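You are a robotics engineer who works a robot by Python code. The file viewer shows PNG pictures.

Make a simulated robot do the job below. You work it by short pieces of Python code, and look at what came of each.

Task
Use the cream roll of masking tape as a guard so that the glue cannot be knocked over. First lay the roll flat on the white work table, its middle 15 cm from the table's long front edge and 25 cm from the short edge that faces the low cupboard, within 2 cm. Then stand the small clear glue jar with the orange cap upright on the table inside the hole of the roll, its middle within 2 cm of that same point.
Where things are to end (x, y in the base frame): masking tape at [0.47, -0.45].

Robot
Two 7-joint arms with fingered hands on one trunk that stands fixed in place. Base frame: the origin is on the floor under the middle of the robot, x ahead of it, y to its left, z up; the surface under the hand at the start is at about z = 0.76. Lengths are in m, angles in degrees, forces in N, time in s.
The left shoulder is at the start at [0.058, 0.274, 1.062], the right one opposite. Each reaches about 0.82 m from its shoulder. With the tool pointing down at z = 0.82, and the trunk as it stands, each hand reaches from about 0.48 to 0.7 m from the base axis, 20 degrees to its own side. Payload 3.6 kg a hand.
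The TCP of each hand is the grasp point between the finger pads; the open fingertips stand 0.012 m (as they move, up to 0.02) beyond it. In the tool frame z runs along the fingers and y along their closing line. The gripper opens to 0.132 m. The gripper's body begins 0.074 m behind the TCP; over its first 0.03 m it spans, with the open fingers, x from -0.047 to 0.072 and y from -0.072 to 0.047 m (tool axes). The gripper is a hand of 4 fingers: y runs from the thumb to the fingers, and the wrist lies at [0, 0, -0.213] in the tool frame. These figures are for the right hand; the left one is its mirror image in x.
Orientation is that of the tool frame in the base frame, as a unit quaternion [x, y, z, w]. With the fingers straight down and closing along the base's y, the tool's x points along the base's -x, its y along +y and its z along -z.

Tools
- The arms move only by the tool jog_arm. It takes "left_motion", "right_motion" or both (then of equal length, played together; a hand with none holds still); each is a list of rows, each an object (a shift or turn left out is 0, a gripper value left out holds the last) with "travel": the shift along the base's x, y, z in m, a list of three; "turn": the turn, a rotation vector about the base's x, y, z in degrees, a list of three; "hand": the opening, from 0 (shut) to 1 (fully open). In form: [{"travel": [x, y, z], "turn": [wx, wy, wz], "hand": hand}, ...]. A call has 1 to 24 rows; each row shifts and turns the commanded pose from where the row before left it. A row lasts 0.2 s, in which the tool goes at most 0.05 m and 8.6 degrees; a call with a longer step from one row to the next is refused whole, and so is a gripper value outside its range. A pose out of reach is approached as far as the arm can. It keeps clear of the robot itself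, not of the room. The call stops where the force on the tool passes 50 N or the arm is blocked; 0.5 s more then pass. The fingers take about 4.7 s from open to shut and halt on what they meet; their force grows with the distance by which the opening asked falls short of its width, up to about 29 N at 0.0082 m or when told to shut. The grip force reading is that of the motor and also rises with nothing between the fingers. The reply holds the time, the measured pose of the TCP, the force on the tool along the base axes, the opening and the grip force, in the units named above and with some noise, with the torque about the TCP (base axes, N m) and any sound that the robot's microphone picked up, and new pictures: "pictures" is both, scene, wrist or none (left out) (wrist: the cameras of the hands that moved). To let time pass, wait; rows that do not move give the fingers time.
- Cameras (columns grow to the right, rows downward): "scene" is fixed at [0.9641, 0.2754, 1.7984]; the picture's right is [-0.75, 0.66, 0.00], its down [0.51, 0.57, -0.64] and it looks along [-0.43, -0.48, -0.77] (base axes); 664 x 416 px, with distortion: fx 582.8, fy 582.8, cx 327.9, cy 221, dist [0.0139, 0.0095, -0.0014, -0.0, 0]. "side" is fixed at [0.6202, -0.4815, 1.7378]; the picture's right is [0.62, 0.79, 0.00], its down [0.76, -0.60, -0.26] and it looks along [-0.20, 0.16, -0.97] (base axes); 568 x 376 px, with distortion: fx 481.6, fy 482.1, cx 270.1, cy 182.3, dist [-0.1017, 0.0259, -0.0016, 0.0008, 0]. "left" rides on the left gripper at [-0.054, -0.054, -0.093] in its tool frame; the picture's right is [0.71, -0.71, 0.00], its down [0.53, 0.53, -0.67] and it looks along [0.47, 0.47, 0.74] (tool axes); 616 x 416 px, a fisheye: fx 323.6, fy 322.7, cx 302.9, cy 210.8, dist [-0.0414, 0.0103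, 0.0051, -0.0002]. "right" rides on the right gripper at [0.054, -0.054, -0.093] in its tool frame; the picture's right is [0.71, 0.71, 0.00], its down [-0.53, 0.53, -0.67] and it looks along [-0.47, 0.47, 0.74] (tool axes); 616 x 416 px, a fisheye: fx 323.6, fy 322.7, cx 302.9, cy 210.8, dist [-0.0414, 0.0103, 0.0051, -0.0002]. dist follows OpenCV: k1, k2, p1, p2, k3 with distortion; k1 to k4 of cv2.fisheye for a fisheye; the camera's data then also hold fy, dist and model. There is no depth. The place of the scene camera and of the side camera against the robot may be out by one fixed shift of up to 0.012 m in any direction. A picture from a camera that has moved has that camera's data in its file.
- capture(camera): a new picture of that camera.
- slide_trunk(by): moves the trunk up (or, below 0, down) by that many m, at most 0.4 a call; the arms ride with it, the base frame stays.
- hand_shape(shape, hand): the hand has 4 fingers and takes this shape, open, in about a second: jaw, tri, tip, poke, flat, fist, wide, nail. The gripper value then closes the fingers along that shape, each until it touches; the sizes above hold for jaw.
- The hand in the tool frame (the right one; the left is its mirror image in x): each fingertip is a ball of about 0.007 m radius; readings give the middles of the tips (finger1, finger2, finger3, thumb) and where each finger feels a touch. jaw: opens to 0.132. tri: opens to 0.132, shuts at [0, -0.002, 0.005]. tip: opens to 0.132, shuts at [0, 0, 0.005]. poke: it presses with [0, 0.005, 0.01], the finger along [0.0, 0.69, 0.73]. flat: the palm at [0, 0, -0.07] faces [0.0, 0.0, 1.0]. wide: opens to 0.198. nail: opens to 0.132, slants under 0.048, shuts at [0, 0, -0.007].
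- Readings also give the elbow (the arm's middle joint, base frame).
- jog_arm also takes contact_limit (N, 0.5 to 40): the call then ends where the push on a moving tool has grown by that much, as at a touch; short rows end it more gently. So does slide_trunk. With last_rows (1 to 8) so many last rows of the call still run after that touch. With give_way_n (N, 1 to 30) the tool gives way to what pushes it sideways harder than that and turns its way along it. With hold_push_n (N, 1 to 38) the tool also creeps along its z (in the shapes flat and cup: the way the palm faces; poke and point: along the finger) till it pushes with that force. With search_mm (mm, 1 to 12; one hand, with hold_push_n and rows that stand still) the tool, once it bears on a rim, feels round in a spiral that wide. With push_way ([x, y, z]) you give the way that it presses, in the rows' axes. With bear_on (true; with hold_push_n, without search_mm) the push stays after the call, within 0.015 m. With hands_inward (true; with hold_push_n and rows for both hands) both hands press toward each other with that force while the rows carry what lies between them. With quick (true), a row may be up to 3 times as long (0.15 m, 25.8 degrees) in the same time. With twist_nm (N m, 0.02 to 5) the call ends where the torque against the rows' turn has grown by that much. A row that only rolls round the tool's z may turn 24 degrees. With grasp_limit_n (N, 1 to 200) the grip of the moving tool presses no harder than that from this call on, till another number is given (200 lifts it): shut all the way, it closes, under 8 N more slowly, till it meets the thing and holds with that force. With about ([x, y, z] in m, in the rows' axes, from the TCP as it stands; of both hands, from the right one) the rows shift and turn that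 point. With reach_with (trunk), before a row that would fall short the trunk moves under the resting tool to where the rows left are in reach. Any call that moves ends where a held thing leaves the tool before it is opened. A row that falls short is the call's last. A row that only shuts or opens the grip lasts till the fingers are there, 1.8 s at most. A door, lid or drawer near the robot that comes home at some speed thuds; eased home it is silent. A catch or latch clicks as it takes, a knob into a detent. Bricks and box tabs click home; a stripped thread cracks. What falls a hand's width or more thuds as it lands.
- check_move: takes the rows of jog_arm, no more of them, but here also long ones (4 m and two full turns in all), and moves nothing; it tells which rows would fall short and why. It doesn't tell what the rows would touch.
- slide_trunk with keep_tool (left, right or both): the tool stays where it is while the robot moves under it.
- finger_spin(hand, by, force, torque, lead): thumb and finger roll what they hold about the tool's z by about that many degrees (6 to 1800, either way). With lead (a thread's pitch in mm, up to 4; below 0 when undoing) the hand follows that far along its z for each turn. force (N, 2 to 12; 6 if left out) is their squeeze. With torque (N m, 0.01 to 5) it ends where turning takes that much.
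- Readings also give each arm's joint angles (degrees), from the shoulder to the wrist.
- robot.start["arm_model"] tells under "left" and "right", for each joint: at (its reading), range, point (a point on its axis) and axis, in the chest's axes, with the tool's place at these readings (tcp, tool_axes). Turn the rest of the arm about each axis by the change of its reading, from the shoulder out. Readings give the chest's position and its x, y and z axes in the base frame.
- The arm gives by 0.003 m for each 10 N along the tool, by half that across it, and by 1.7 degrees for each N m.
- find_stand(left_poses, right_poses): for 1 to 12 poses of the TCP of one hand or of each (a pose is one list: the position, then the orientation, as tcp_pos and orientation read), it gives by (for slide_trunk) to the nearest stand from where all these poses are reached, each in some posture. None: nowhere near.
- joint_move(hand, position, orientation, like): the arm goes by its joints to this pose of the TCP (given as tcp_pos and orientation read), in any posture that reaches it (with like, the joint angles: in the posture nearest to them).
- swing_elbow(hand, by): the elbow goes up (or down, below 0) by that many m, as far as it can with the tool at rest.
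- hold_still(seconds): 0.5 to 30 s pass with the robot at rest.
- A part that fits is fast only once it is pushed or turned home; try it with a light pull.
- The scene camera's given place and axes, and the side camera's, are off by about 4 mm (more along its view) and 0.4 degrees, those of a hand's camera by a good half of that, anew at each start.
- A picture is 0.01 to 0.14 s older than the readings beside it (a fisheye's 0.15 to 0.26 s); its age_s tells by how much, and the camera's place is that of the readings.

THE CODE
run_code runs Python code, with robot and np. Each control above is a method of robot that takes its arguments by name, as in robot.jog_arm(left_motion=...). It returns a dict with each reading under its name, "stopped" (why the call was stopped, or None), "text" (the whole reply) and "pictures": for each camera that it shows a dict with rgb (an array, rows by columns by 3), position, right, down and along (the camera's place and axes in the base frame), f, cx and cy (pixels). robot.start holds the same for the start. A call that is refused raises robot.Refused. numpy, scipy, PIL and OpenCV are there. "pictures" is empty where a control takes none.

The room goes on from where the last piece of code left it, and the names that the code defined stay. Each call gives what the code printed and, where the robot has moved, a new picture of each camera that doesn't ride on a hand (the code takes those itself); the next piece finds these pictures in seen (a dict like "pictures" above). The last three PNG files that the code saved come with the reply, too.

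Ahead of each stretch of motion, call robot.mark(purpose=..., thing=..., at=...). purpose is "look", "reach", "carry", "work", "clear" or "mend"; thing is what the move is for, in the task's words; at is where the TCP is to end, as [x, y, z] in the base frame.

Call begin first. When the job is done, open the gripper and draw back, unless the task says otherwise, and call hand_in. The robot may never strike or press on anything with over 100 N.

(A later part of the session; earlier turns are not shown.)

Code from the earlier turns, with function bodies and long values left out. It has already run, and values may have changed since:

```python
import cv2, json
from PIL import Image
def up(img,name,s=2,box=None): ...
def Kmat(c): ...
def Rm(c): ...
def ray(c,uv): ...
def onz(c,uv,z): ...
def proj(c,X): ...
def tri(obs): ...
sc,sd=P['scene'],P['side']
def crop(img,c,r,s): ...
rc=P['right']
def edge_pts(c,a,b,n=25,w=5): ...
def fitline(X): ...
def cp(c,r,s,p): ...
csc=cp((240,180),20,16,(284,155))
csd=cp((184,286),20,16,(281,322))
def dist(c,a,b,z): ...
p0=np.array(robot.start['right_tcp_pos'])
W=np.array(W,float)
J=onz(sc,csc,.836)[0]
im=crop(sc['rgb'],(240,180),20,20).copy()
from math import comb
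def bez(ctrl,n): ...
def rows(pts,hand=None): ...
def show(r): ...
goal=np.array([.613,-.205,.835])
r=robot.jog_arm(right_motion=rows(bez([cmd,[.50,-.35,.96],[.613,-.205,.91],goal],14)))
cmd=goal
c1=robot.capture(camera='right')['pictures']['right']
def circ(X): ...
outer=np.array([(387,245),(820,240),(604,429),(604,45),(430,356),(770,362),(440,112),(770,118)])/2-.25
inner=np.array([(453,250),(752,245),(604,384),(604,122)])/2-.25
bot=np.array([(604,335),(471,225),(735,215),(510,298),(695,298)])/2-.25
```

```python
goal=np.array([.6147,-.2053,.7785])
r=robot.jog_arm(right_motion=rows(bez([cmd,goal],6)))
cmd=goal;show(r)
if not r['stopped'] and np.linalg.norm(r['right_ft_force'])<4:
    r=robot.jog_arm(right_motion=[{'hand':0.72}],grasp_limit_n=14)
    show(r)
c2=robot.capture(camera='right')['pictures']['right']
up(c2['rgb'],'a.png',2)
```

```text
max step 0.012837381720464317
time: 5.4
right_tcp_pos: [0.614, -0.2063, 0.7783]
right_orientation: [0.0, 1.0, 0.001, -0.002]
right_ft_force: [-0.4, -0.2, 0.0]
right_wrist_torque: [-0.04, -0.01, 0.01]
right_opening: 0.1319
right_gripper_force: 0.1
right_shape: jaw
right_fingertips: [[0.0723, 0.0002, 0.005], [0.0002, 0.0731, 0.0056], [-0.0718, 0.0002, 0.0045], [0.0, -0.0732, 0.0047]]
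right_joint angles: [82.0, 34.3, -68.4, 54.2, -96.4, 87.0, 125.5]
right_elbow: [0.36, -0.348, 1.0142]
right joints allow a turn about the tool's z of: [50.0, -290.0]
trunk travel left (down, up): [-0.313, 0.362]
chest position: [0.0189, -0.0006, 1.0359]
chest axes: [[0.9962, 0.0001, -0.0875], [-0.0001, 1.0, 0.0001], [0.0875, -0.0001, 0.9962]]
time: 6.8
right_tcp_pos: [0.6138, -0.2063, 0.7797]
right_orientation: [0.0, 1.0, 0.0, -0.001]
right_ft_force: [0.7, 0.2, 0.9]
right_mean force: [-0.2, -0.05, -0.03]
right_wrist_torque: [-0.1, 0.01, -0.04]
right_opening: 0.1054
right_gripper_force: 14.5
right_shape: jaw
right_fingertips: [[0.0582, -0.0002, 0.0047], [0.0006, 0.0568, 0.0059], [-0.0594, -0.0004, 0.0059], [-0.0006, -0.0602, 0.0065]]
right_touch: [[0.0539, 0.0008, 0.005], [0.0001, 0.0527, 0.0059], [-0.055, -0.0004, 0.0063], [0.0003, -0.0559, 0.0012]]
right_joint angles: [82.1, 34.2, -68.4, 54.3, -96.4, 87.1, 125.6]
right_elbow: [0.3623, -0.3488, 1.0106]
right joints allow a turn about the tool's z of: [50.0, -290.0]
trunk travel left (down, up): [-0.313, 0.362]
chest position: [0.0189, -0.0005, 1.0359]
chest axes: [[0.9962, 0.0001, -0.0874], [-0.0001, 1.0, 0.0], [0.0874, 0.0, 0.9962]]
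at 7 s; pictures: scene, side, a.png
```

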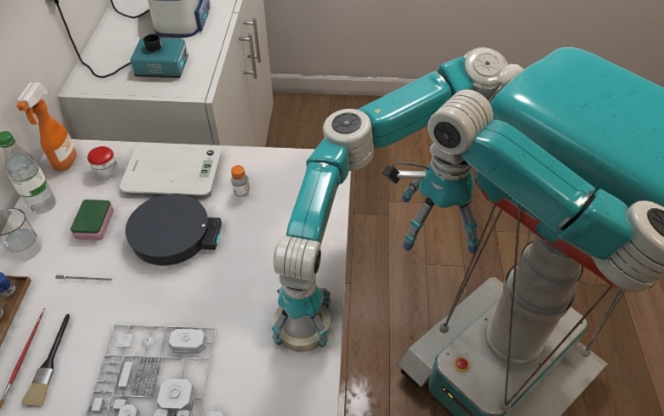

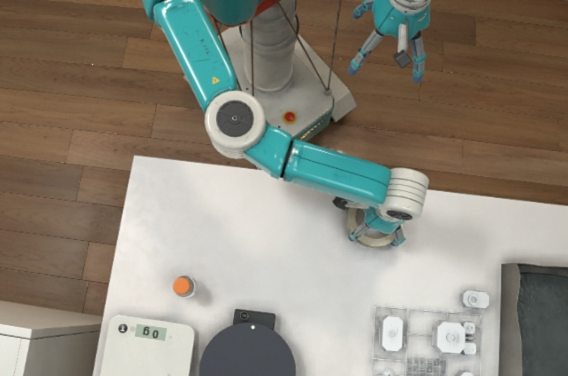

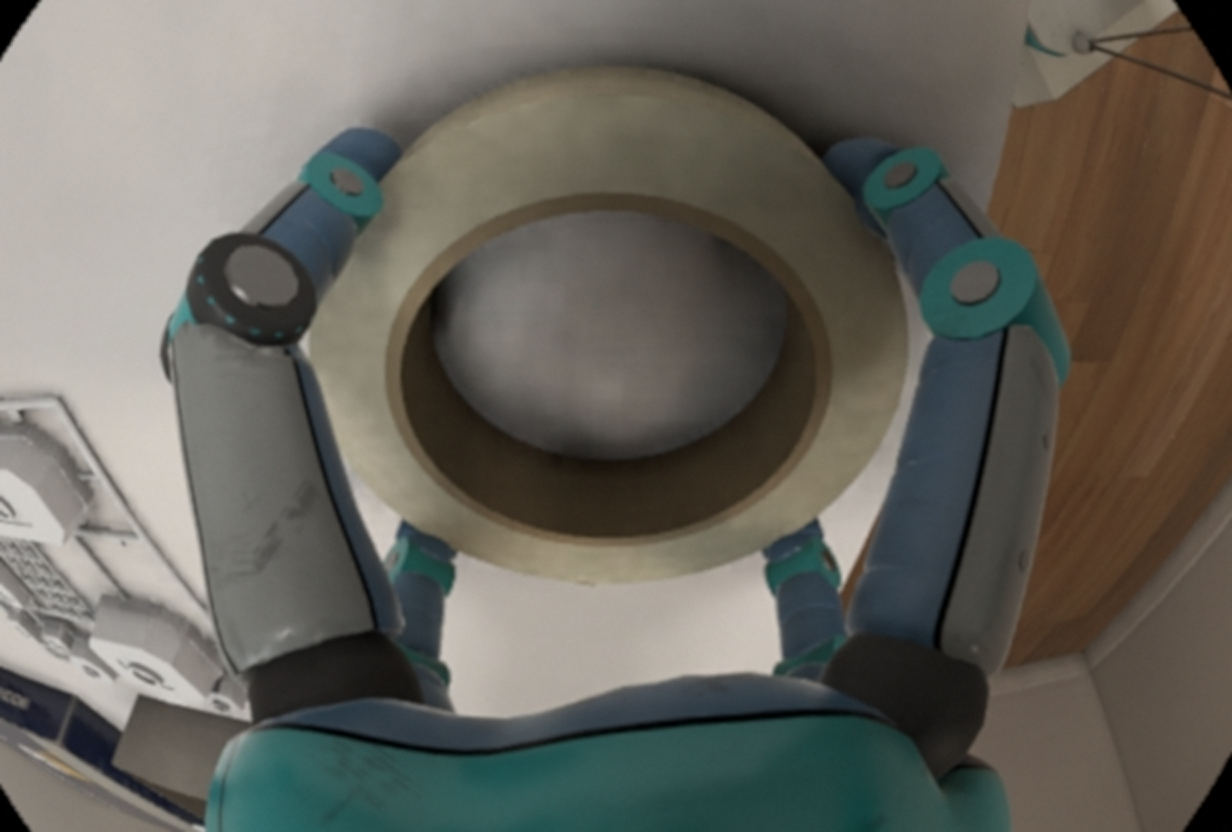

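```python
T=np.array([.470,-.4465])
robot.mark(purpose='carry',thing='cream roll of masking tape',at=[T[0],T[1],.779])
goal=np.array([T[0],T[1],.788])
r=robot.jog_arm(right_motion=rows(bez([cmd,cmd+[0,0,.05],cmd+[-.01,-.02,.065],[T[0]+.01,T[1]+.02,.843],goal+[0,0,.04],goal],16)))
cmd=goal;show(r)
if not r['stopped']:
    r=robot.jog_arm(right_motion=[{'travel':[0,0,-d]} for d in (.004,.003,.002,.0015)],contact_limit=3)
    show(r)
c3=robot.capture(camera='right')['pictures']['right']
up(c3['rgb'],'a.png',2)
```

```text
max step 0.029108008379856744
time: 10.5
right_tcp_pos: [0.4681, -0.446, 0.7912]
right_orientation: [-0.001, 1.0, 0.001, -0.001]
right_ft_force: [0.0, -0.1, -1.2]
right_wrist_torque: [-0.03, -0.01, -0.03]
right_opening: 0.1057
right_gripper_force: 13.6
right_shape: jaw
right_fingertips: [[0.0586, 0.0003, 0.006], [0.0006, 0.0568, 0.0059], [-0.0594, -0.0004, 0.0059], [-0.0006, -0.0602, 0.0065]]
right_touch: [[0.0534, -0.0004, 0.0059], [0.0005, 0.053, 0.0056], [-0.0556, 0.0, 0.006], [-0.0002, -0.0551, 0.0012]]
right_joint angles: [61.5, 81.4, -61.6, 95.9, -88.9, 81.1, 118.4]
right_elbow: [0.2067, -0.558, 1.0488]
right joints allow a turn about the tool's z of: [50.0, -290.0]
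trunk travel left (down, up): [-0.313, 0.362]
chest position: [0.0188, -0.0006, 1.0359]
chest axes: [[0.9962, 0.0, -0.0874], [0.0, 1.0, 0.0001], [0.0874, -0.0001, 0.9962]]
time: 11.8
right_tcp_pos: [0.4677, -0.4472, 0.78]
right_orientation: [0.0, 1.0, 0.001, -0.002]
right_ft_force: [0.0, 0.2, -0.3]
right_wrist_torque: [-0.03, 0.02, 0.0]
right_opening: 0.1055
right_gripper_force: 14.1
right_shape: jaw
right_fingertips: [[0.0586, 0.0003, 0.006], [0.0006, 0.0568, 0.0059], [-0.0581, 0.0001, 0.006], [-0.0006, -0.0602, 0.0065]]
right_touch: [[0.0538, 0.0003, 0.006], [0.0007, 0.0525, 0.0061], [-0.0553, -0.0002, 0.0061], [0.0002, -0.0551, 0.0006]]
right_joint angles: [60.6, 80.8, -62.0, 95.4, -89.6, 80.0, 118.3]
right_elbow: [0.2062, -0.5557, 1.0435]
right joints allow a turn about the tool's z of: [50.0, -290.0]
trunk travel left (down, up): [-0.313, 0.362]
chest position: [0.0188, -0.0006, 1.0359]
chest axes: [[0.9962, 0.0, -0.0873], [0.0, 1.0, 0.0001], [0.0873, -0.0001, 0.9962]]
at 12 s; pictures: scene, side, a.png
```

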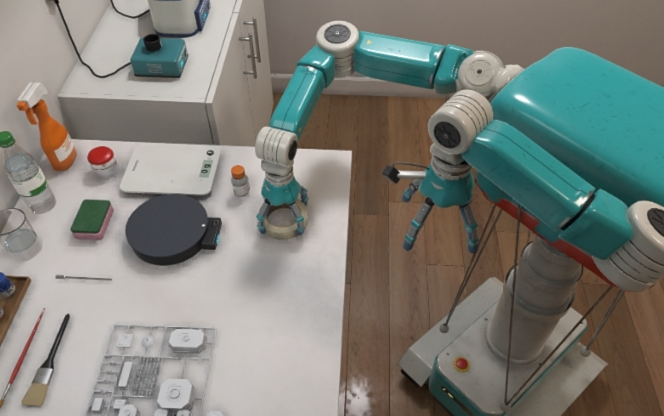

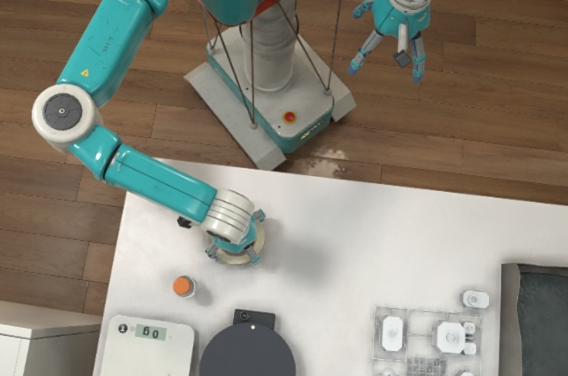

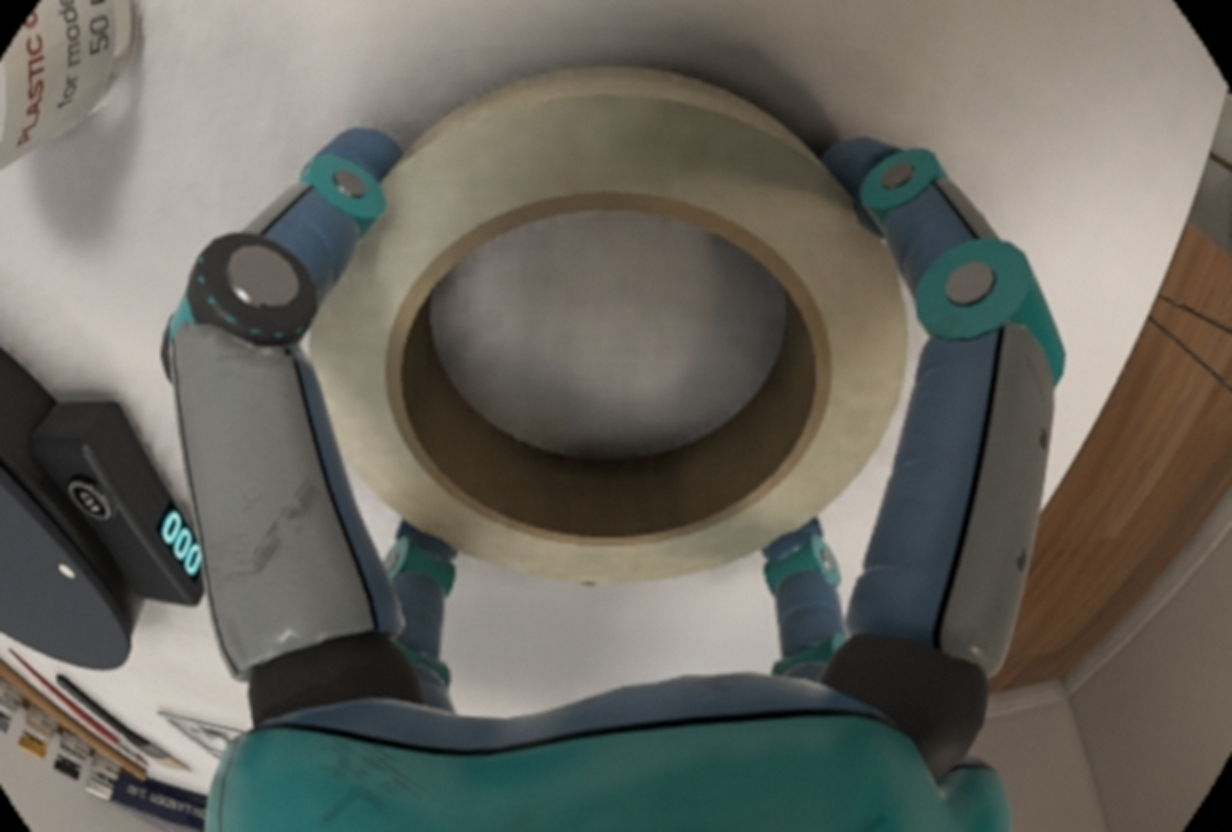

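```python
cmd=np.array([T[0],T[1],.7775])
robot.mark(purpose='clear',thing='cream roll of masking tape',at=[T[0],T[1],.83])
r=robot.jog_arm(right_motion=[{'hand':0.95}]+[{'travel':[0,0,d]} for d in (.007,.013,.017,.0155)])
cmd=cmd+[0,0,.0525];show(r)
assert not r['stopped']
robot.mark(purpose='reach',thing='small clear glue jar with the orange cap',at=[.485,-.585,.803])
goal=np.array([.486,-.585,.872])
pts=bez([cmd,cmd+[0,0,.06],[.474,-.48,.905],[.486,-.585,.905],goal],12)
h=np.linspace(.95,.55,13)[1:]
for p,o in zip(pts[1:],h): print(p.round(3),'thumb outer y',round(p[1]-o*.066-.016,3))
r=robot.jog_arm(right_motion=rows(pts,h))
cmd=goal;show(r)
c4=robot.capture(camera='right')['pictures']['right']
up(c4['rgb'],'a.png',2)
```

```text
time: 14.1
right_tcp_pos: [0.4689, -0.4464, 0.8331]
right_orientation: [-0.001, 1.0, 0.001, -0.001]
right_ft_force: [0.4, -0.1, -0.7]
right_wrist_torque: [0.0, 0.02, -0.01]
right_opening: 0.1257
right_gripper_force: 0.1
right_shape: jaw
right_fingertips: [[0.0692, 0.0005, 0.0056], [0.0005, 0.069, 0.0065], [-0.0689, 0.0002, 0.0064], [-0.0003, -0.0694, 0.0045]]
right_joint angles: [64.9, 83.2, -59.3, 96.4, -86.2, 86.1, 118.2]
right_elbow: [0.2001, -0.5555, 1.0629]
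right joints allow a turn about the tool's z of: [50.0, -290.0]
trunk travel left (down, up): [-0.313, 0.362]
chest position: [0.0188, -0.0006, 1.0359]
chest axes: [[0.9962, 0.0, -0.0874], [0.0, 1.0, 0.0001], [0.0874, -0.0001, 0.9962]]
[ 0.47  -0.447  0.835] thumb outer y -0.523
[ 0.47  -0.448  0.847] thumb outer y -0.522
[ 0.471 -0.452  0.862] thumb outer y -0.524
[ 0.472 -0.463  0.877] thumb outer y -0.533
[ 0.474 -0.48   0.888] thumb outer y -0.548
[ 0.476 -0.501  0.894] thumb outer y -0.567
[ 0.479 -0.523  0.896] thumb outer y -0.586
[ 0.481 -0.544  0.896] thumb outer y -0.605
[ 0.483 -0.562  0.892] thumb outer y -0.621
[ 0.485 -0.577  0.886] thumb outer y -0.633
[ 0.486 -0.584  0.877] thumb outer y -0.638
[ 0.486 -0.585  0.872] thumb outer y -0.637
max step 0.02205570355913672
time: 16.9
right_tcp_pos: [0.4864, -0.5859, 0.873]
right_orientation: [0.0, 1.0, 0.001, -0.001]
right_ft_force: [-1.3, 0.8, -0.3]
right_wrist_torque: [-0.01, -0.04, -0.01]
right_opening: 0.0702
right_gripper_force: 0.2
right_shape: jaw
right_fingertips: [[0.0401, -0.0001, 0.0051], [-0.0004, 0.0395, 0.0046], [-0.0384, -0.0002, 0.0049], [-0.0001, -0.0432, 0.005]]
right_joint angles: [66.6, 84.8, -57.5, 69.0, -84.7, 92.0, 90.3]
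right_elbow: [0.1969, -0.5569, 1.0766]
right joints allow a turn about the tool's z of: [80.0, -260.0]
trunk travel left (down, up): [-0.313, 0.362]
chest position: [0.0187, -0.0006, 1.0359]
chest axes: [[0.9962, 0.0, -0.0872], [0.0, 1.0, 0.0001], [0.0872, -0.0001, 0.9962]]
at 17 s; pictures: scene, side, a.png
```

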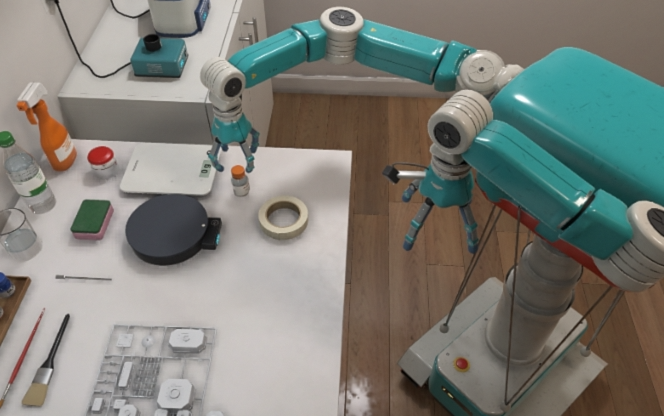

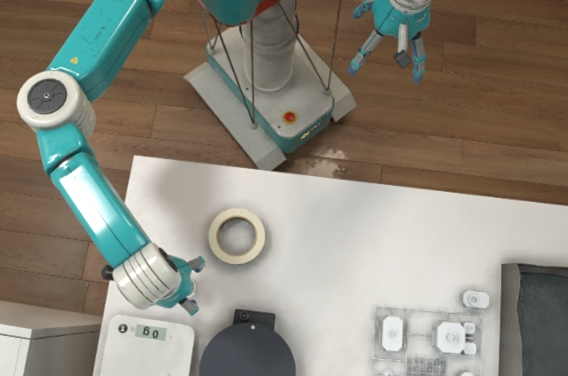

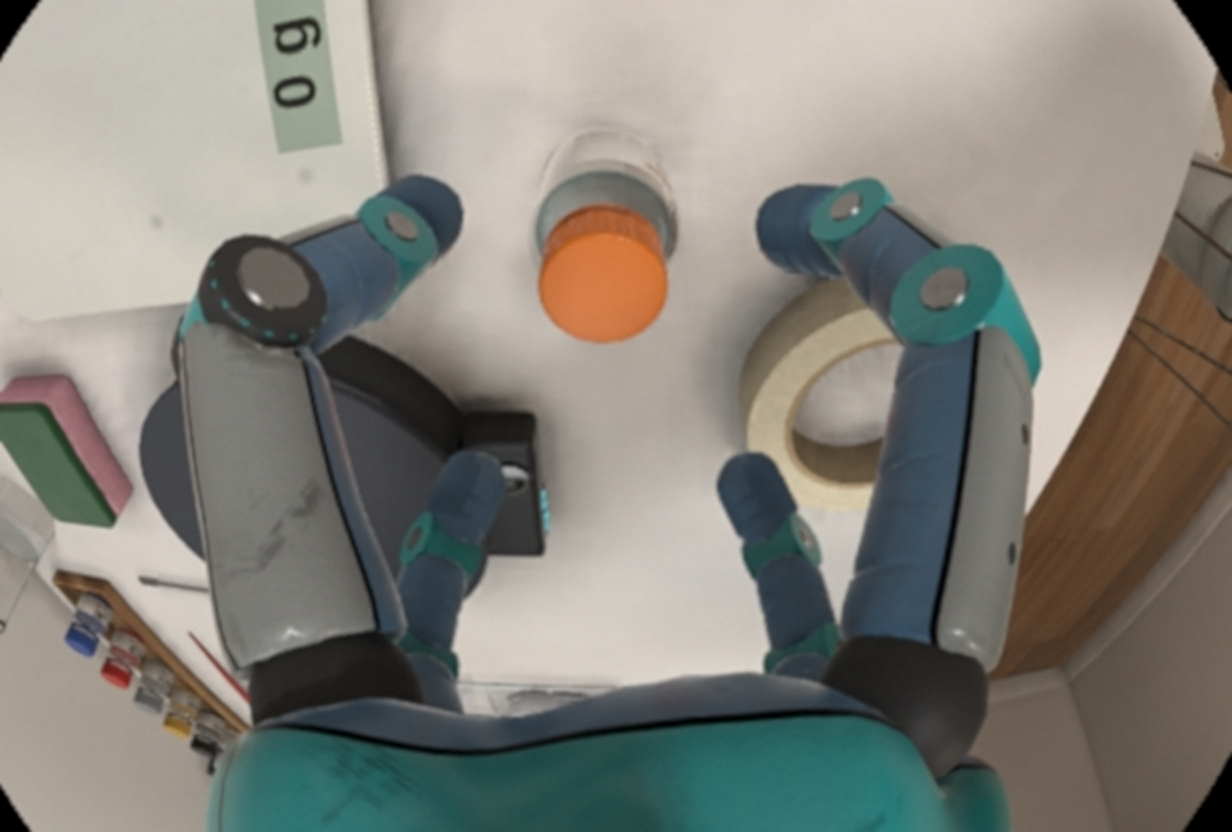

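```python
capp=np.array([(540,286),(668,285),(604,231),(604,342)])/2-.25
for z in (.832,.835,.838,.841): print(z,circ(onz(c4,capp,z)))
print(tri([(c4,(604/2-.25,289/2-.25)),(sd,csd)]))
print('bottom near edge',onz(c4,(604/2,130/2),.76), 'label top',onz(c4,(604/2,171/2),.80))
s2,d2_=seen['scene'],seen['side']
im=np.hstack([crop(s2['rgb'],(283,216),40,8),crop(d2_['rgb'],(237,236),40,8)]).copy()
a=np.linspace(0,2*np.pi,80)
for k,(c,cc,off) in enumerate([(s2,(283,216),(-.0045,.002)),(d2_,(237,236),(-.001,0))]):
    for rad in (.0565,.039):
        X=np.c_[.4685+off[0]+rad*np.cos(a),-.447+off[1]+rad*np.sin(a),np.full(80,.784)]
        q=((proj(c,X)-cc+40+.5)*8-.5+[640*k,0]).astype(np.int32);cv2.polylines(im,[q],True,(255,0,0),1)
Image.fromarray(im).save('a.png')
im=crop(c4['rgb'],(302,118),70,7).copy()
for z,rad in [(.837,.0155),(.819,.0155),(.80,.02),(.76,.02)]:
    X=np.c_[.4867+rad*np.cos(a),-.586+rad*np.sin(a),np.full(80,z)]
    q=((proj(c4,X)-(302,118)+70+.5)*7-.5).astype(np.int32);cv2.polylines(im,[q],True,(0,0,255),1)
Image.fromarray(im).save('b.png')
print('scale edge',onz(d2_,[(120,315),(185,323)],.778))
print(c4['position'])
```

```text
0.832 (array([ 0.4873, -0.5842]), np.float64(0.0307), np.float64(0.0001))
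0.835 (array([ 0.4861, -0.5854]), np.float64(0.03), np.float64(9e-05))
0.838 (array([ 0.4848, -0.5866]), np.float64(0.0293), np.float64(9e-05))
0.841 (array([ 0.4836, -0.5878]), np.float64(0.0286), np.float64(9e-05))
(array([ 0.48624114, -0.58575238,  0.83510344]), [array([-0.8, -0.1]), array([ 0.1, -0.2])])
bottom near edge [[ 0.47349972 -0.59780596  0.76      ]] label top [[ 0.4739117 -0.5973651  0.8      ]]
scale edge [[ 0.45075777 -0.72179756  0.778     ]
 [ 0.5406785  -0.62866105  0.778     ]]
[ 0.4324 -0.6386  0.966 ]
at 17 s; pictures: a.png, b.png
```

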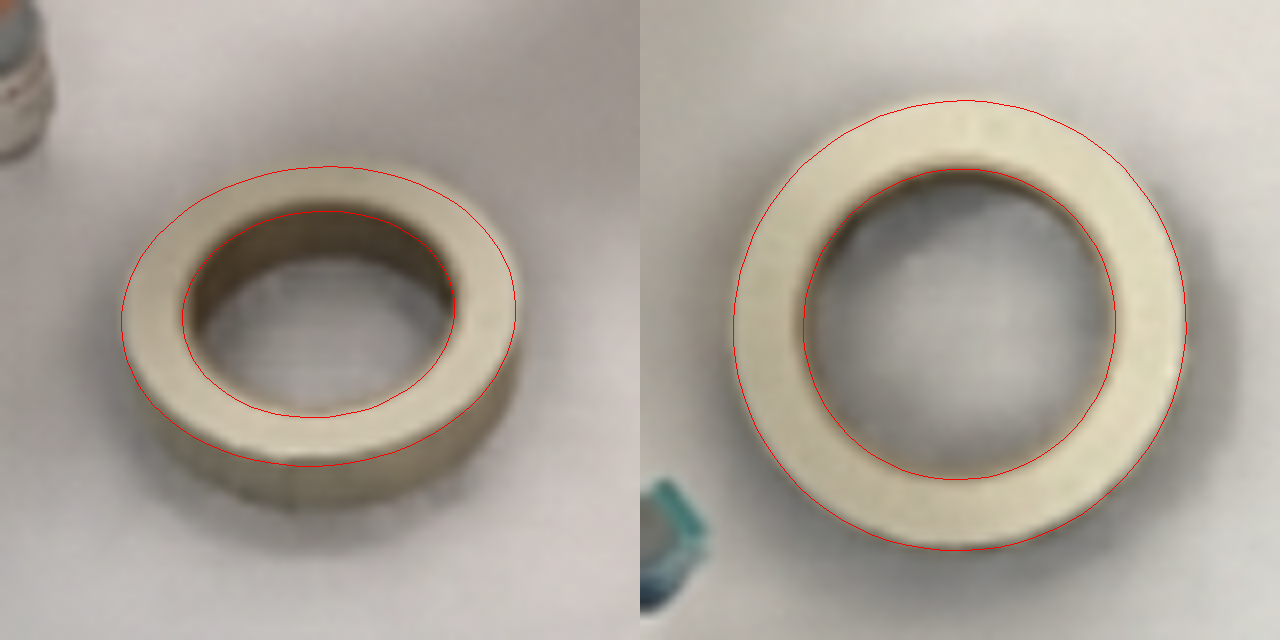

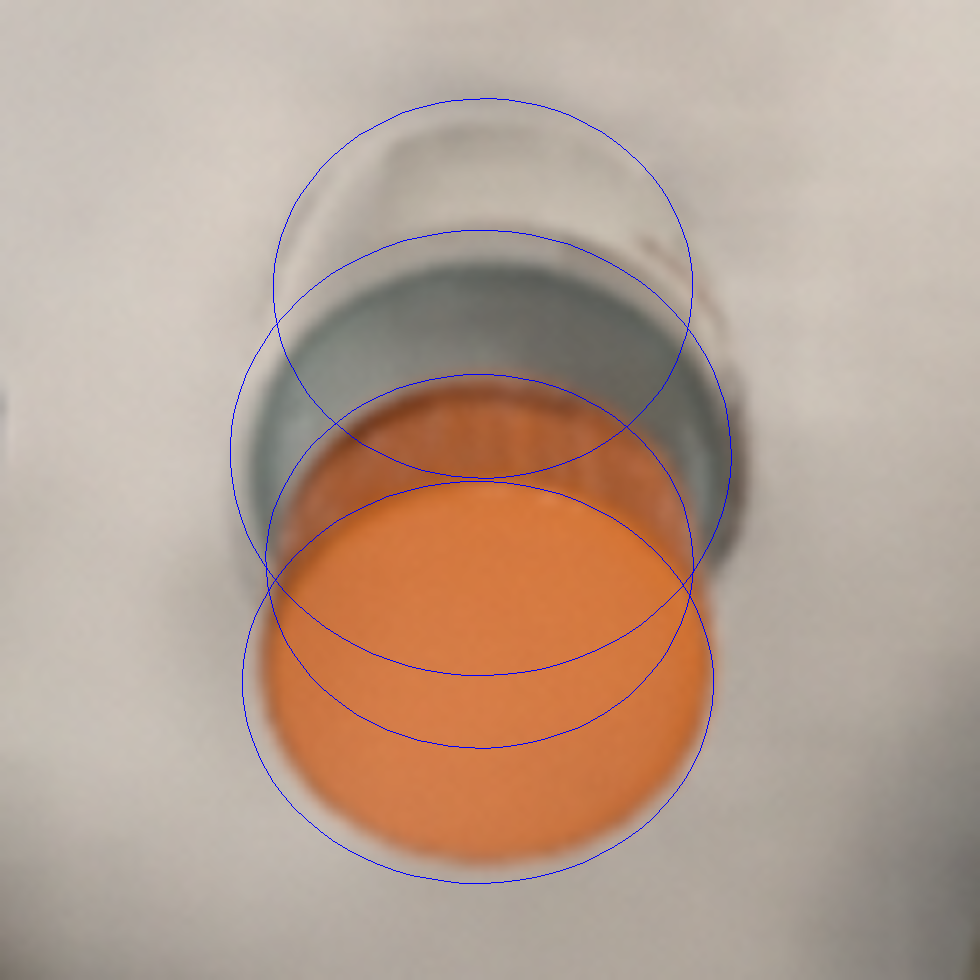

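```python
robot.mark(purpose='reach',thing='small clear glue jar with the orange cap',at=[.486,-.585,.801])
goal=np.array([.486,-.585,.800])
r=robot.jog_arm(right_motion=rows(bez([cmd,goal],6),np.linspace(.55,.45,7)[1:]))
cmd=goal;show(r)
if not r['stopped'] and np.linalg.norm(r['right_ft_force'])<4 and 'right_touch' not in r:
    r=robot.jog_arm(right_motion=[{'hand':0.18}],grasp_limit_n=10)
    show(r)
c5=robot.capture(camera='right')['pictures']['right']
up(c5['rgb'],'a.png',2)
```

```text
max step 0.01635151093143239
time: 18.6
right_tcp_pos: [0.4847, -0.585, 0.799]
right_orientation: [0.0, 1.0, 0.001, -0.001]
right_ft_force: [-0.8, 0.2, 0.3]
right_wrist_torque: [0.02, -0.03, 0.0]
right_opening: 0.0595
right_gripper_force: 0.1
right_shape: jaw
right_fingertips: [[0.0365, -0.0003, 0.007], [0.0, 0.0364, 0.0061], [-0.0376, -0.0004, 0.0067], [-0.0004, -0.0364, 0.0055]]
right_joint angles: [59.4, 82.1, -59.0, 69.2, -85.5, 83.0, 90.5]
right_elbow: [0.1992, -0.5582, 1.0436]
right joints allow a turn about the tool's z of: [80.0, -260.0]
trunk travel left (down, up): [-0.313, 0.362]
chest position: [0.0188, -0.0006, 1.0359]
chest axes: [[0.9962, 0.0, -0.0873], [0.0, 1.0, 0.0001], [0.0873, -0.0001, 0.9962]]
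time: 19.7
right_tcp_pos: [0.4847, -0.5845, 0.7991]
right_orientation: [0.0, 1.0, 0.001, -0.001]
right_ft_force: [-0.8, 0.1, 0.2]
right_mean force: [0.14, -0.27, -0.15]
right_wrist_torque: [-0.01, 0.0, 0.01]
right_opening: 0.04
right_gripper_force: 9.9
right_shape: jaw
right_fingertips: [[0.0245, 0.0003, 0.0036], [0.0009, 0.0235, 0.004], [-0.0245, 0.0, 0.0038], [-0.0001, -0.0246, 0.004]]
right_touch: [[0.0206, 0.0003, 0.0043], [-0.0003, 0.0208, 0.0037], [-0.0208, 0.0001, 0.0035], [0.0, -0.0216, 0.0041]]
right_joint angles: [59.4, 82.1, -59.0, 69.4, -85.5, 83.0, 90.6]
right_elbow: [0.1992, -0.5582, 1.0436]
right joints allow a turn about the tool's z of: [80.0, -260.0]
trunk travel left (down, up): [-0.313, 0.362]
chest position: [0.0188, -0.0006, 1.0359]
chest axes: [[0.9962, 0.0, -0.0873], [0.0, 1.0, 0.0002], [0.0873, -0.0002, 0.9962]]
at 20 s; pictures: scene, side, a.png
```

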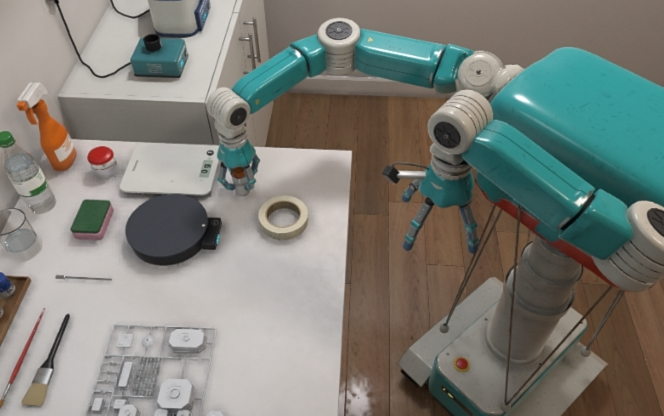

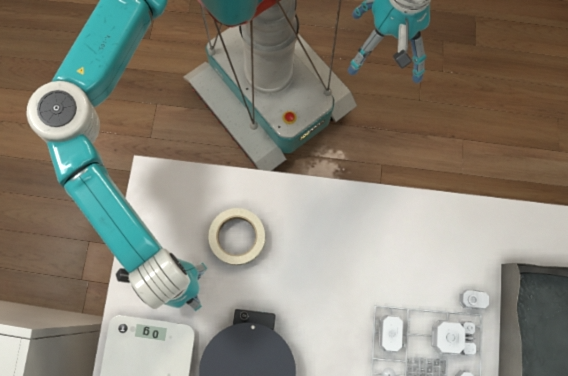

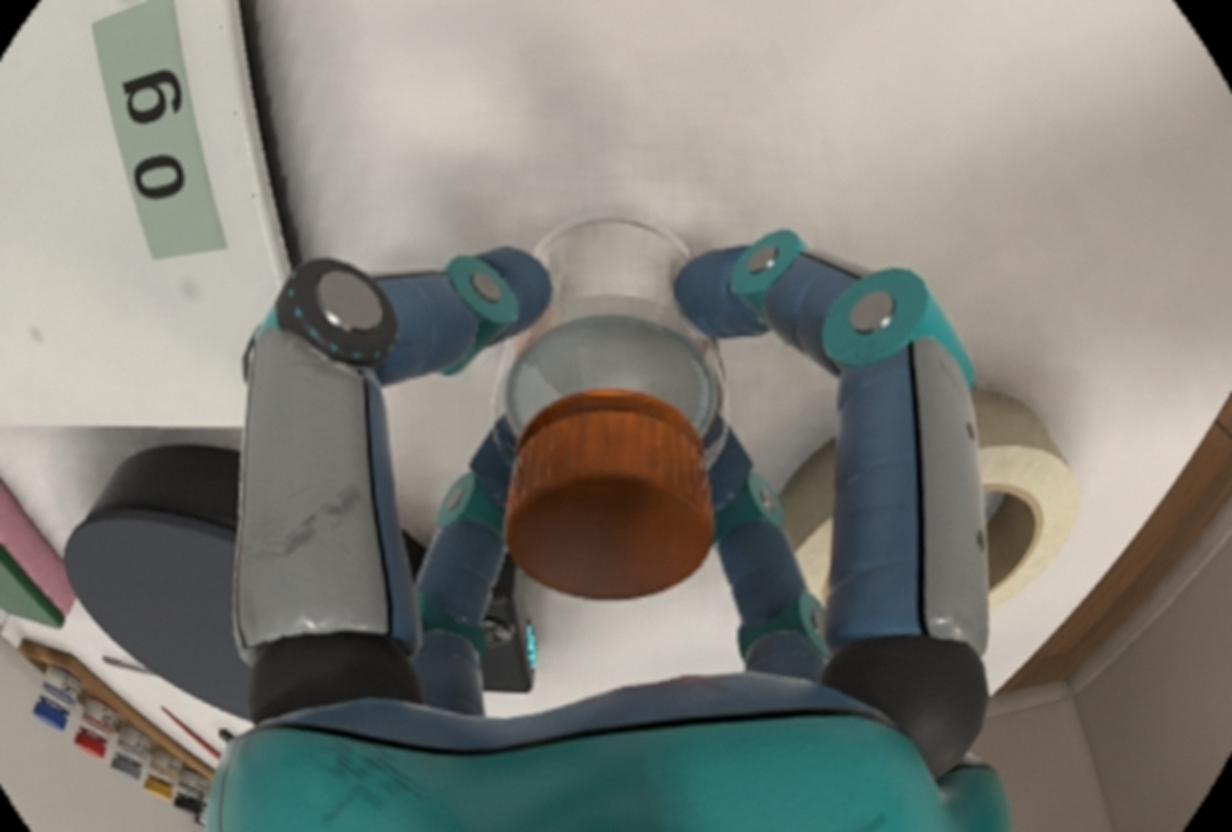

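```python
robot.mark(purpose='carry',thing='small clear glue jar with the orange cap',at=[.469,-.447,.799])
goal=np.array([.4695,-.447,.809])
pts=bez([cmd,cmd+[0,0,.06],cmd+[0,0,.085],[goal[0],goal[1],.885],goal+[0,0,.06],goal],15)
print(pts.round(3))
r=robot.jog_arm(right_motion=rows(pts))
cmd=goal;show(r)
if not r['stopped']:
    dz=r['right_tcp_pos'][2]-.7978
    r=robot.jog_arm(right_motion=[{'travel':[0,0,-dz*f]} for f in (.35,.28,.2,.17)],contact_limit=2.5)
    show(r)
c6=robot.capture(camera='right')['pictures']['right']
up(c6['rgb'],'a.png',2)
```

```text
[[ 0.486 -0.585  0.8  ]
 [ 0.486 -0.585  0.804]
 [ 0.486 -0.585  0.814]
 [ 0.486 -0.584  0.827]
 [ 0.485 -0.579  0.843]
 [ 0.484 -0.567  0.858]
 [ 0.482 -0.55   0.867]
 [ 0.479 -0.529  0.872]
 [ 0.477 -0.508  0.874]
 [ 0.474 -0.486  0.871]
 [ 0.472 -0.467  0.864]
 [ 0.47  -0.454  0.852]
 [ 0.47  -0.448  0.836]
 [ 0.47  -0.447  0.823]
 [ 0.47  -0.447  0.813]
 [ 0.47  -0.447  0.809]]
max step 0.021739904474829763
time: 23.1
right_tcp_pos: [0.4678, -0.4476, 0.8111]
right_orientation: [-0.001, 1.0, 0.001, -0.001]
right_ft_force: [-0.7, -0.7, 0.1]
right_wrist_torque: [0.02, 0.04, -0.01]
right_opening: 0.0404
right_gripper_force: 10.0
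right_shape: jaw
right_fingertips: [[0.0236, 0.0001, 0.0041], [0.0009, 0.0235, 0.004], [-0.0245, 0.0, 0.0038], [-0.0001, -0.0246, 0.004]]
right_touch: [[0.0209, -0.0001, 0.0027], [0.0001, 0.0199, 0.0037], [-0.0204, 0.0005, 0.0042], [0.0004, -0.0211, 0.0038]]
right_joint angles: [62.2, 82.4, -59.7, 96.3, -87.8, 83.6, 118.1]
right_elbow: [0.203, -0.5583, 1.0578]
right joints allow a turn about the tool's z of: [50.0, -290.0]
trunk travel left (down, up): [-0.313, 0.362]
chest position: [0.0193, -0.0005, 1.0362]
chest axes: [[0.9962, 0.0, -0.0869], [0.0, 1.0, 0.0001], [0.0869, -0.0001, 0.9962]]
time: 24.1
right_tcp_pos: [0.4688, -0.4482, 0.7989]
right_orientation: [0.0, 1.0, 0.001, -0.001]
right_ft_force: [0.1, -0.2, 2.4]
right_wrist_torque: [-0.04, 0.02, -0.01]
right_opening: 0.0403
right_gripper_force: 9.6
right_shape: jaw
right_fingertips: [[0.0236, 0.0001, 0.0041], [0.0009, 0.0235, 0.004], [-0.0245, 0.0, 0.0038], [-0.0001, -0.0246, 0.004]]
right_touch: [[0.0196, -0.0004, 0.0049], [0.0002, 0.0205, 0.0037], [-0.021, 0.0004, 0.0038], [0.0007, -0.0198, 0.0041]]
right_joint angles: [61.2, 81.7, -60.1, 96.0, -88.8, 82.2, 118.3]
right_elbow: [0.2028, -0.5591, 1.0525]
right joints allow a turn about the tool's z of: [50.0, -290.0]
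trunk travel left (down, up): [-0.313, 0.362]
chest position: [0.0191, -0.0004, 1.0362]
chest axes: [[0.9962, 0.0, -0.0867], [0.0, 1.0, 0.0], [0.0867, 0.0, 0.9962]]
at 24 s; pictures: scene, side, a.png
```

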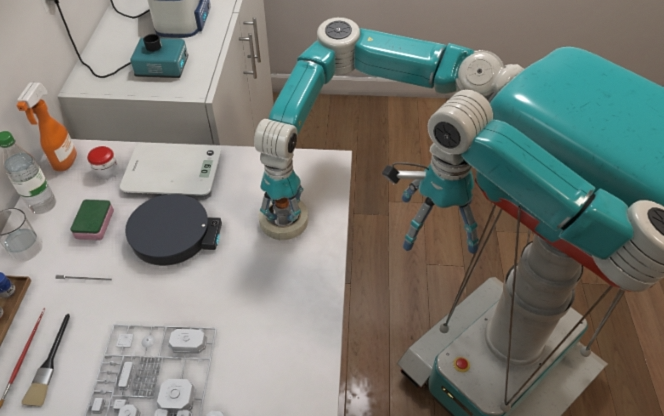

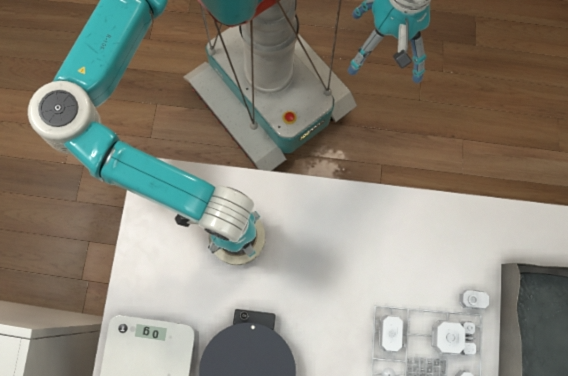

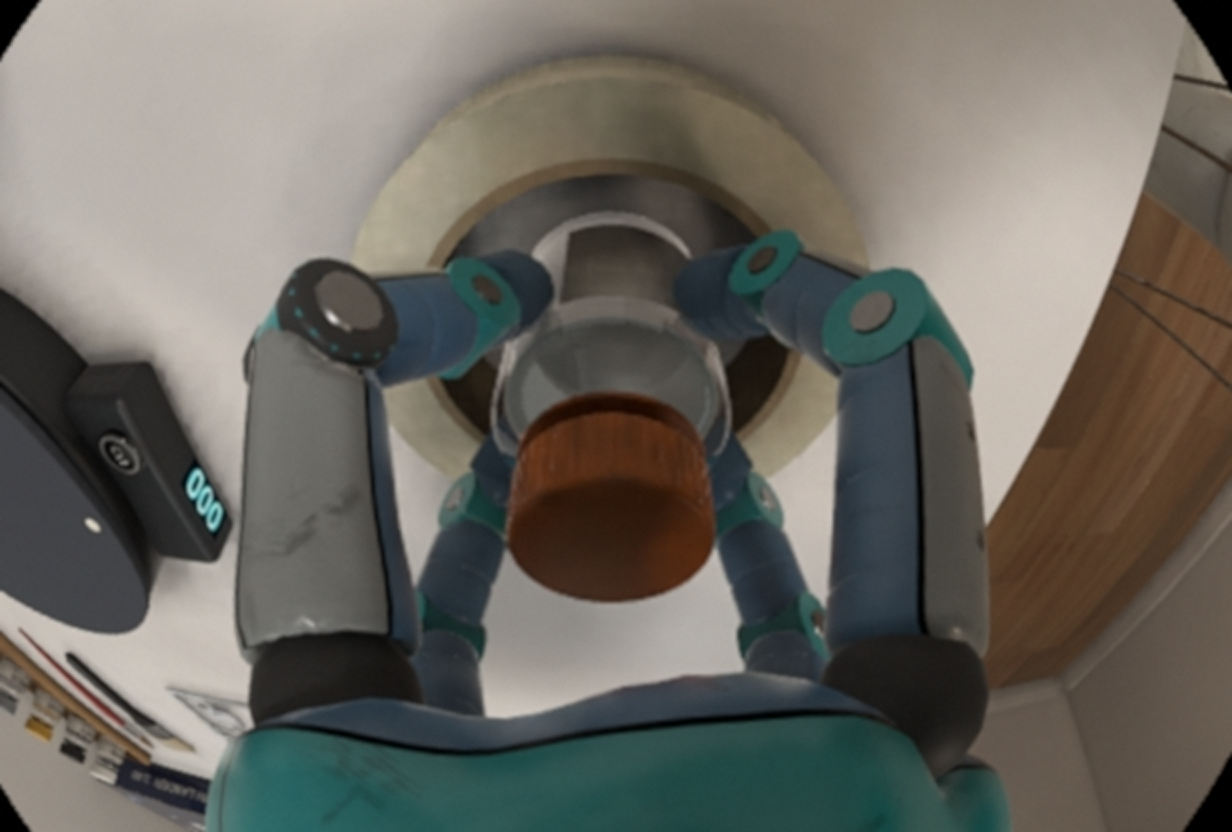

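```python
cmd=np.array([.469,-.4475,.799]);goal=np.array([.40,-.44,.96])
robot.mark(purpose='clear',thing='small clear glue jar with the orange cap',at=goal.tolist())
pts=bez([cmd,cmd+[0,0,.07],cmd+[0,0,.11],cmd+[0,0,.14],goal],13)
h=np.minimum(1,np.linspace(.46,1.01,14)[1:])
r=robot.jog_arm(right_motion=[{'hand':.46}]+rows(pts,h))
show(r)
c7=robot.capture(camera='right')['pictures']['right']
s3=robot.capture(camera='scene')['pictures']['scene']
d3=robot.capture(camera='side')['pictures']['side']
up(c7['rgb'],'a.png',2)
Image.fromarray(np.hstack([crop(s3['rgb'],(283,210),40,8),crop(d3['rgb'],(237,236),40,8)])).save('b.png')
```

```text
max step 0.02124480081983792
time: 28.1
right_tcp_pos: [0.3981, -0.441, 0.9583]
right_orientation: [0.0, 1.0, 0.001, -0.001]
right_ft_force: [0.2, -0.4, 0.5]
right_wrist_torque: [0.04, 0.01, 0.02]
right_opening: 0.1318
right_gripper_force: 0.1
right_shape: jaw
right_fingertips: [[0.0734, 0.0003, 0.0054], [-0.0005, 0.0735, 0.0052], [-0.0731, 0.0003, 0.0057], [0.0, -0.0737, 0.0054]]
right_joint angles: [73.3, 97.3, -52.4, 109.0, -73.0, 97.9, 122.6]
right_elbow: [0.1432, -0.5702, 1.1241]
right joints allow a turn about the tool's z of: [50.0, -290.0]
trunk travel left (down, up): [-0.313, 0.362]
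chest position: [0.0191, -0.0005, 1.0363]
chest axes: [[0.9962, 0.0, -0.0866], [0.0, 1.0, 0.0001], [0.0866, -0.0001, 0.9962]]
at 28 s; pictures: scene, side, a.png, b.png
```

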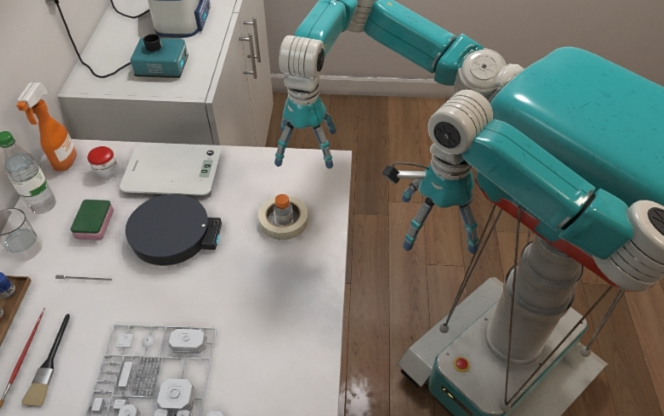

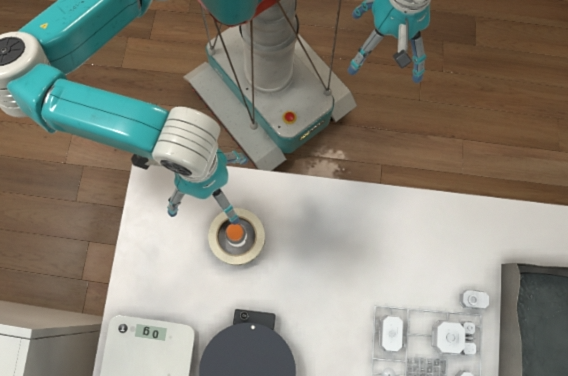

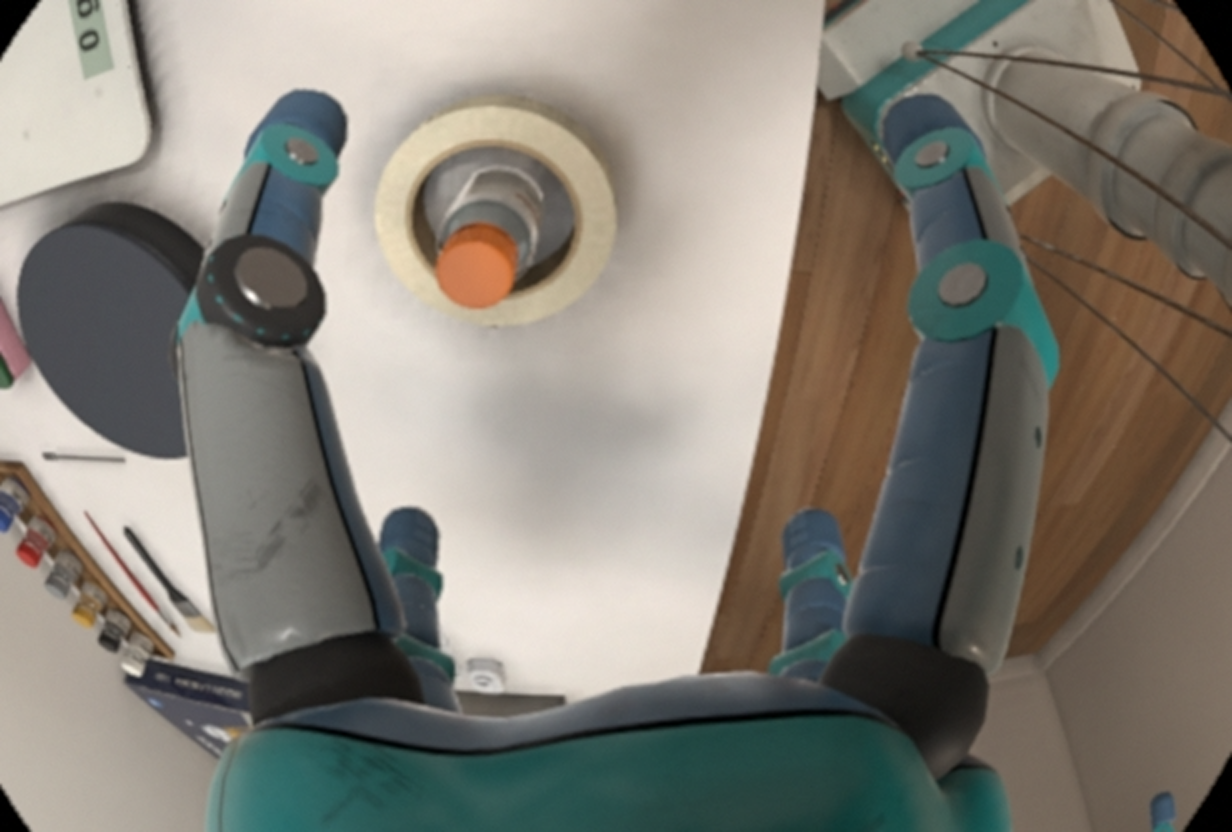

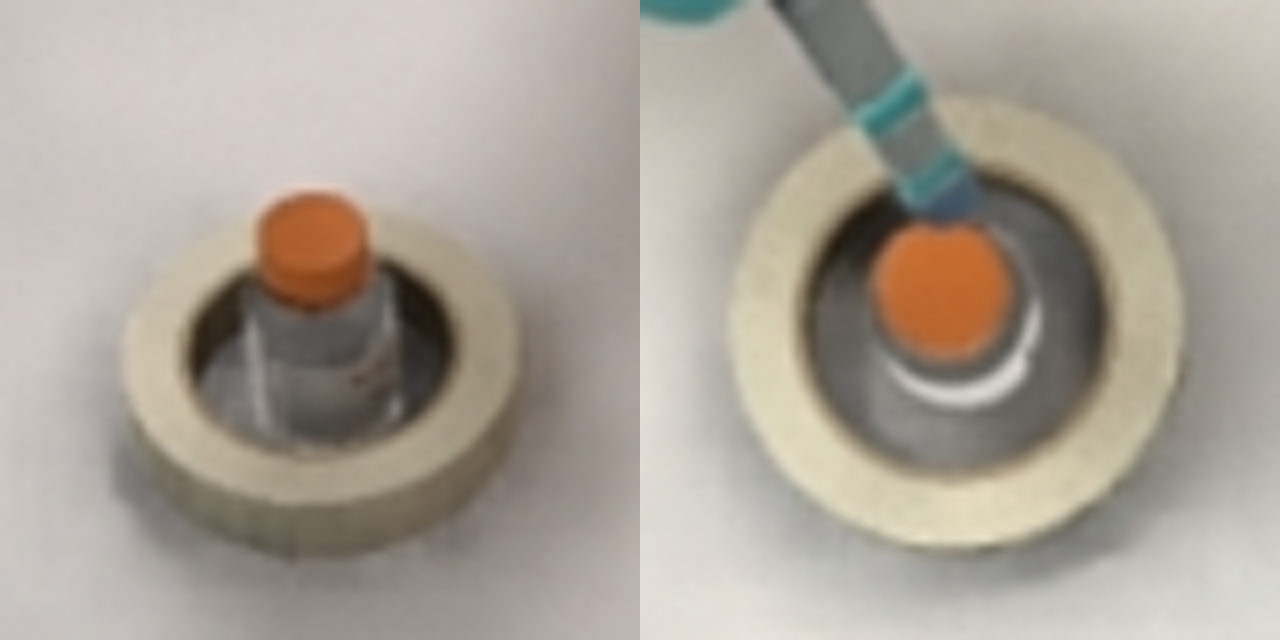

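```python
C=np.array([.18756,-.51569]);u=np.array([1,1])/2**.5;v=np.array([1,-1])/2**.5
for nm,X in [('roll side',onz(d3,cp((237,236),40,8,(317,322)),.784)[0]),('jar side',onz(d3,cp((237,236),40,8,(303,290)),.835)[0]),('roll hand',np.r_[circ(onz(c7,np.array([(376,218),(616,215),(495,325),(495,106)])/2-.25,.784))[0],0]),('jar hand',onz(c7,(476/2-.25,273/2-.25),.835)[0])]:
    print(nm,X[:2].round(4),'from front',round((X[:2]-C)@v,4),'from short',round((X[:2]-C)@u,4))
```

```text
roll side [ 0.4669 -0.4473] from front 0.1492 from short 0.2459
jar side [ 0.467  -0.4471] from front 0.1491 from short 0.2461
roll hand [ 0.4669 -0.446 ] from front 0.1482 from short 0.2468
jar hand [ 0.4648 -0.4461] from front 0.1468 from short 0.2452
at 28 s; pictures: none, as the robot has not moved
```

Request:
hand_in()

```text
Handed in.
```

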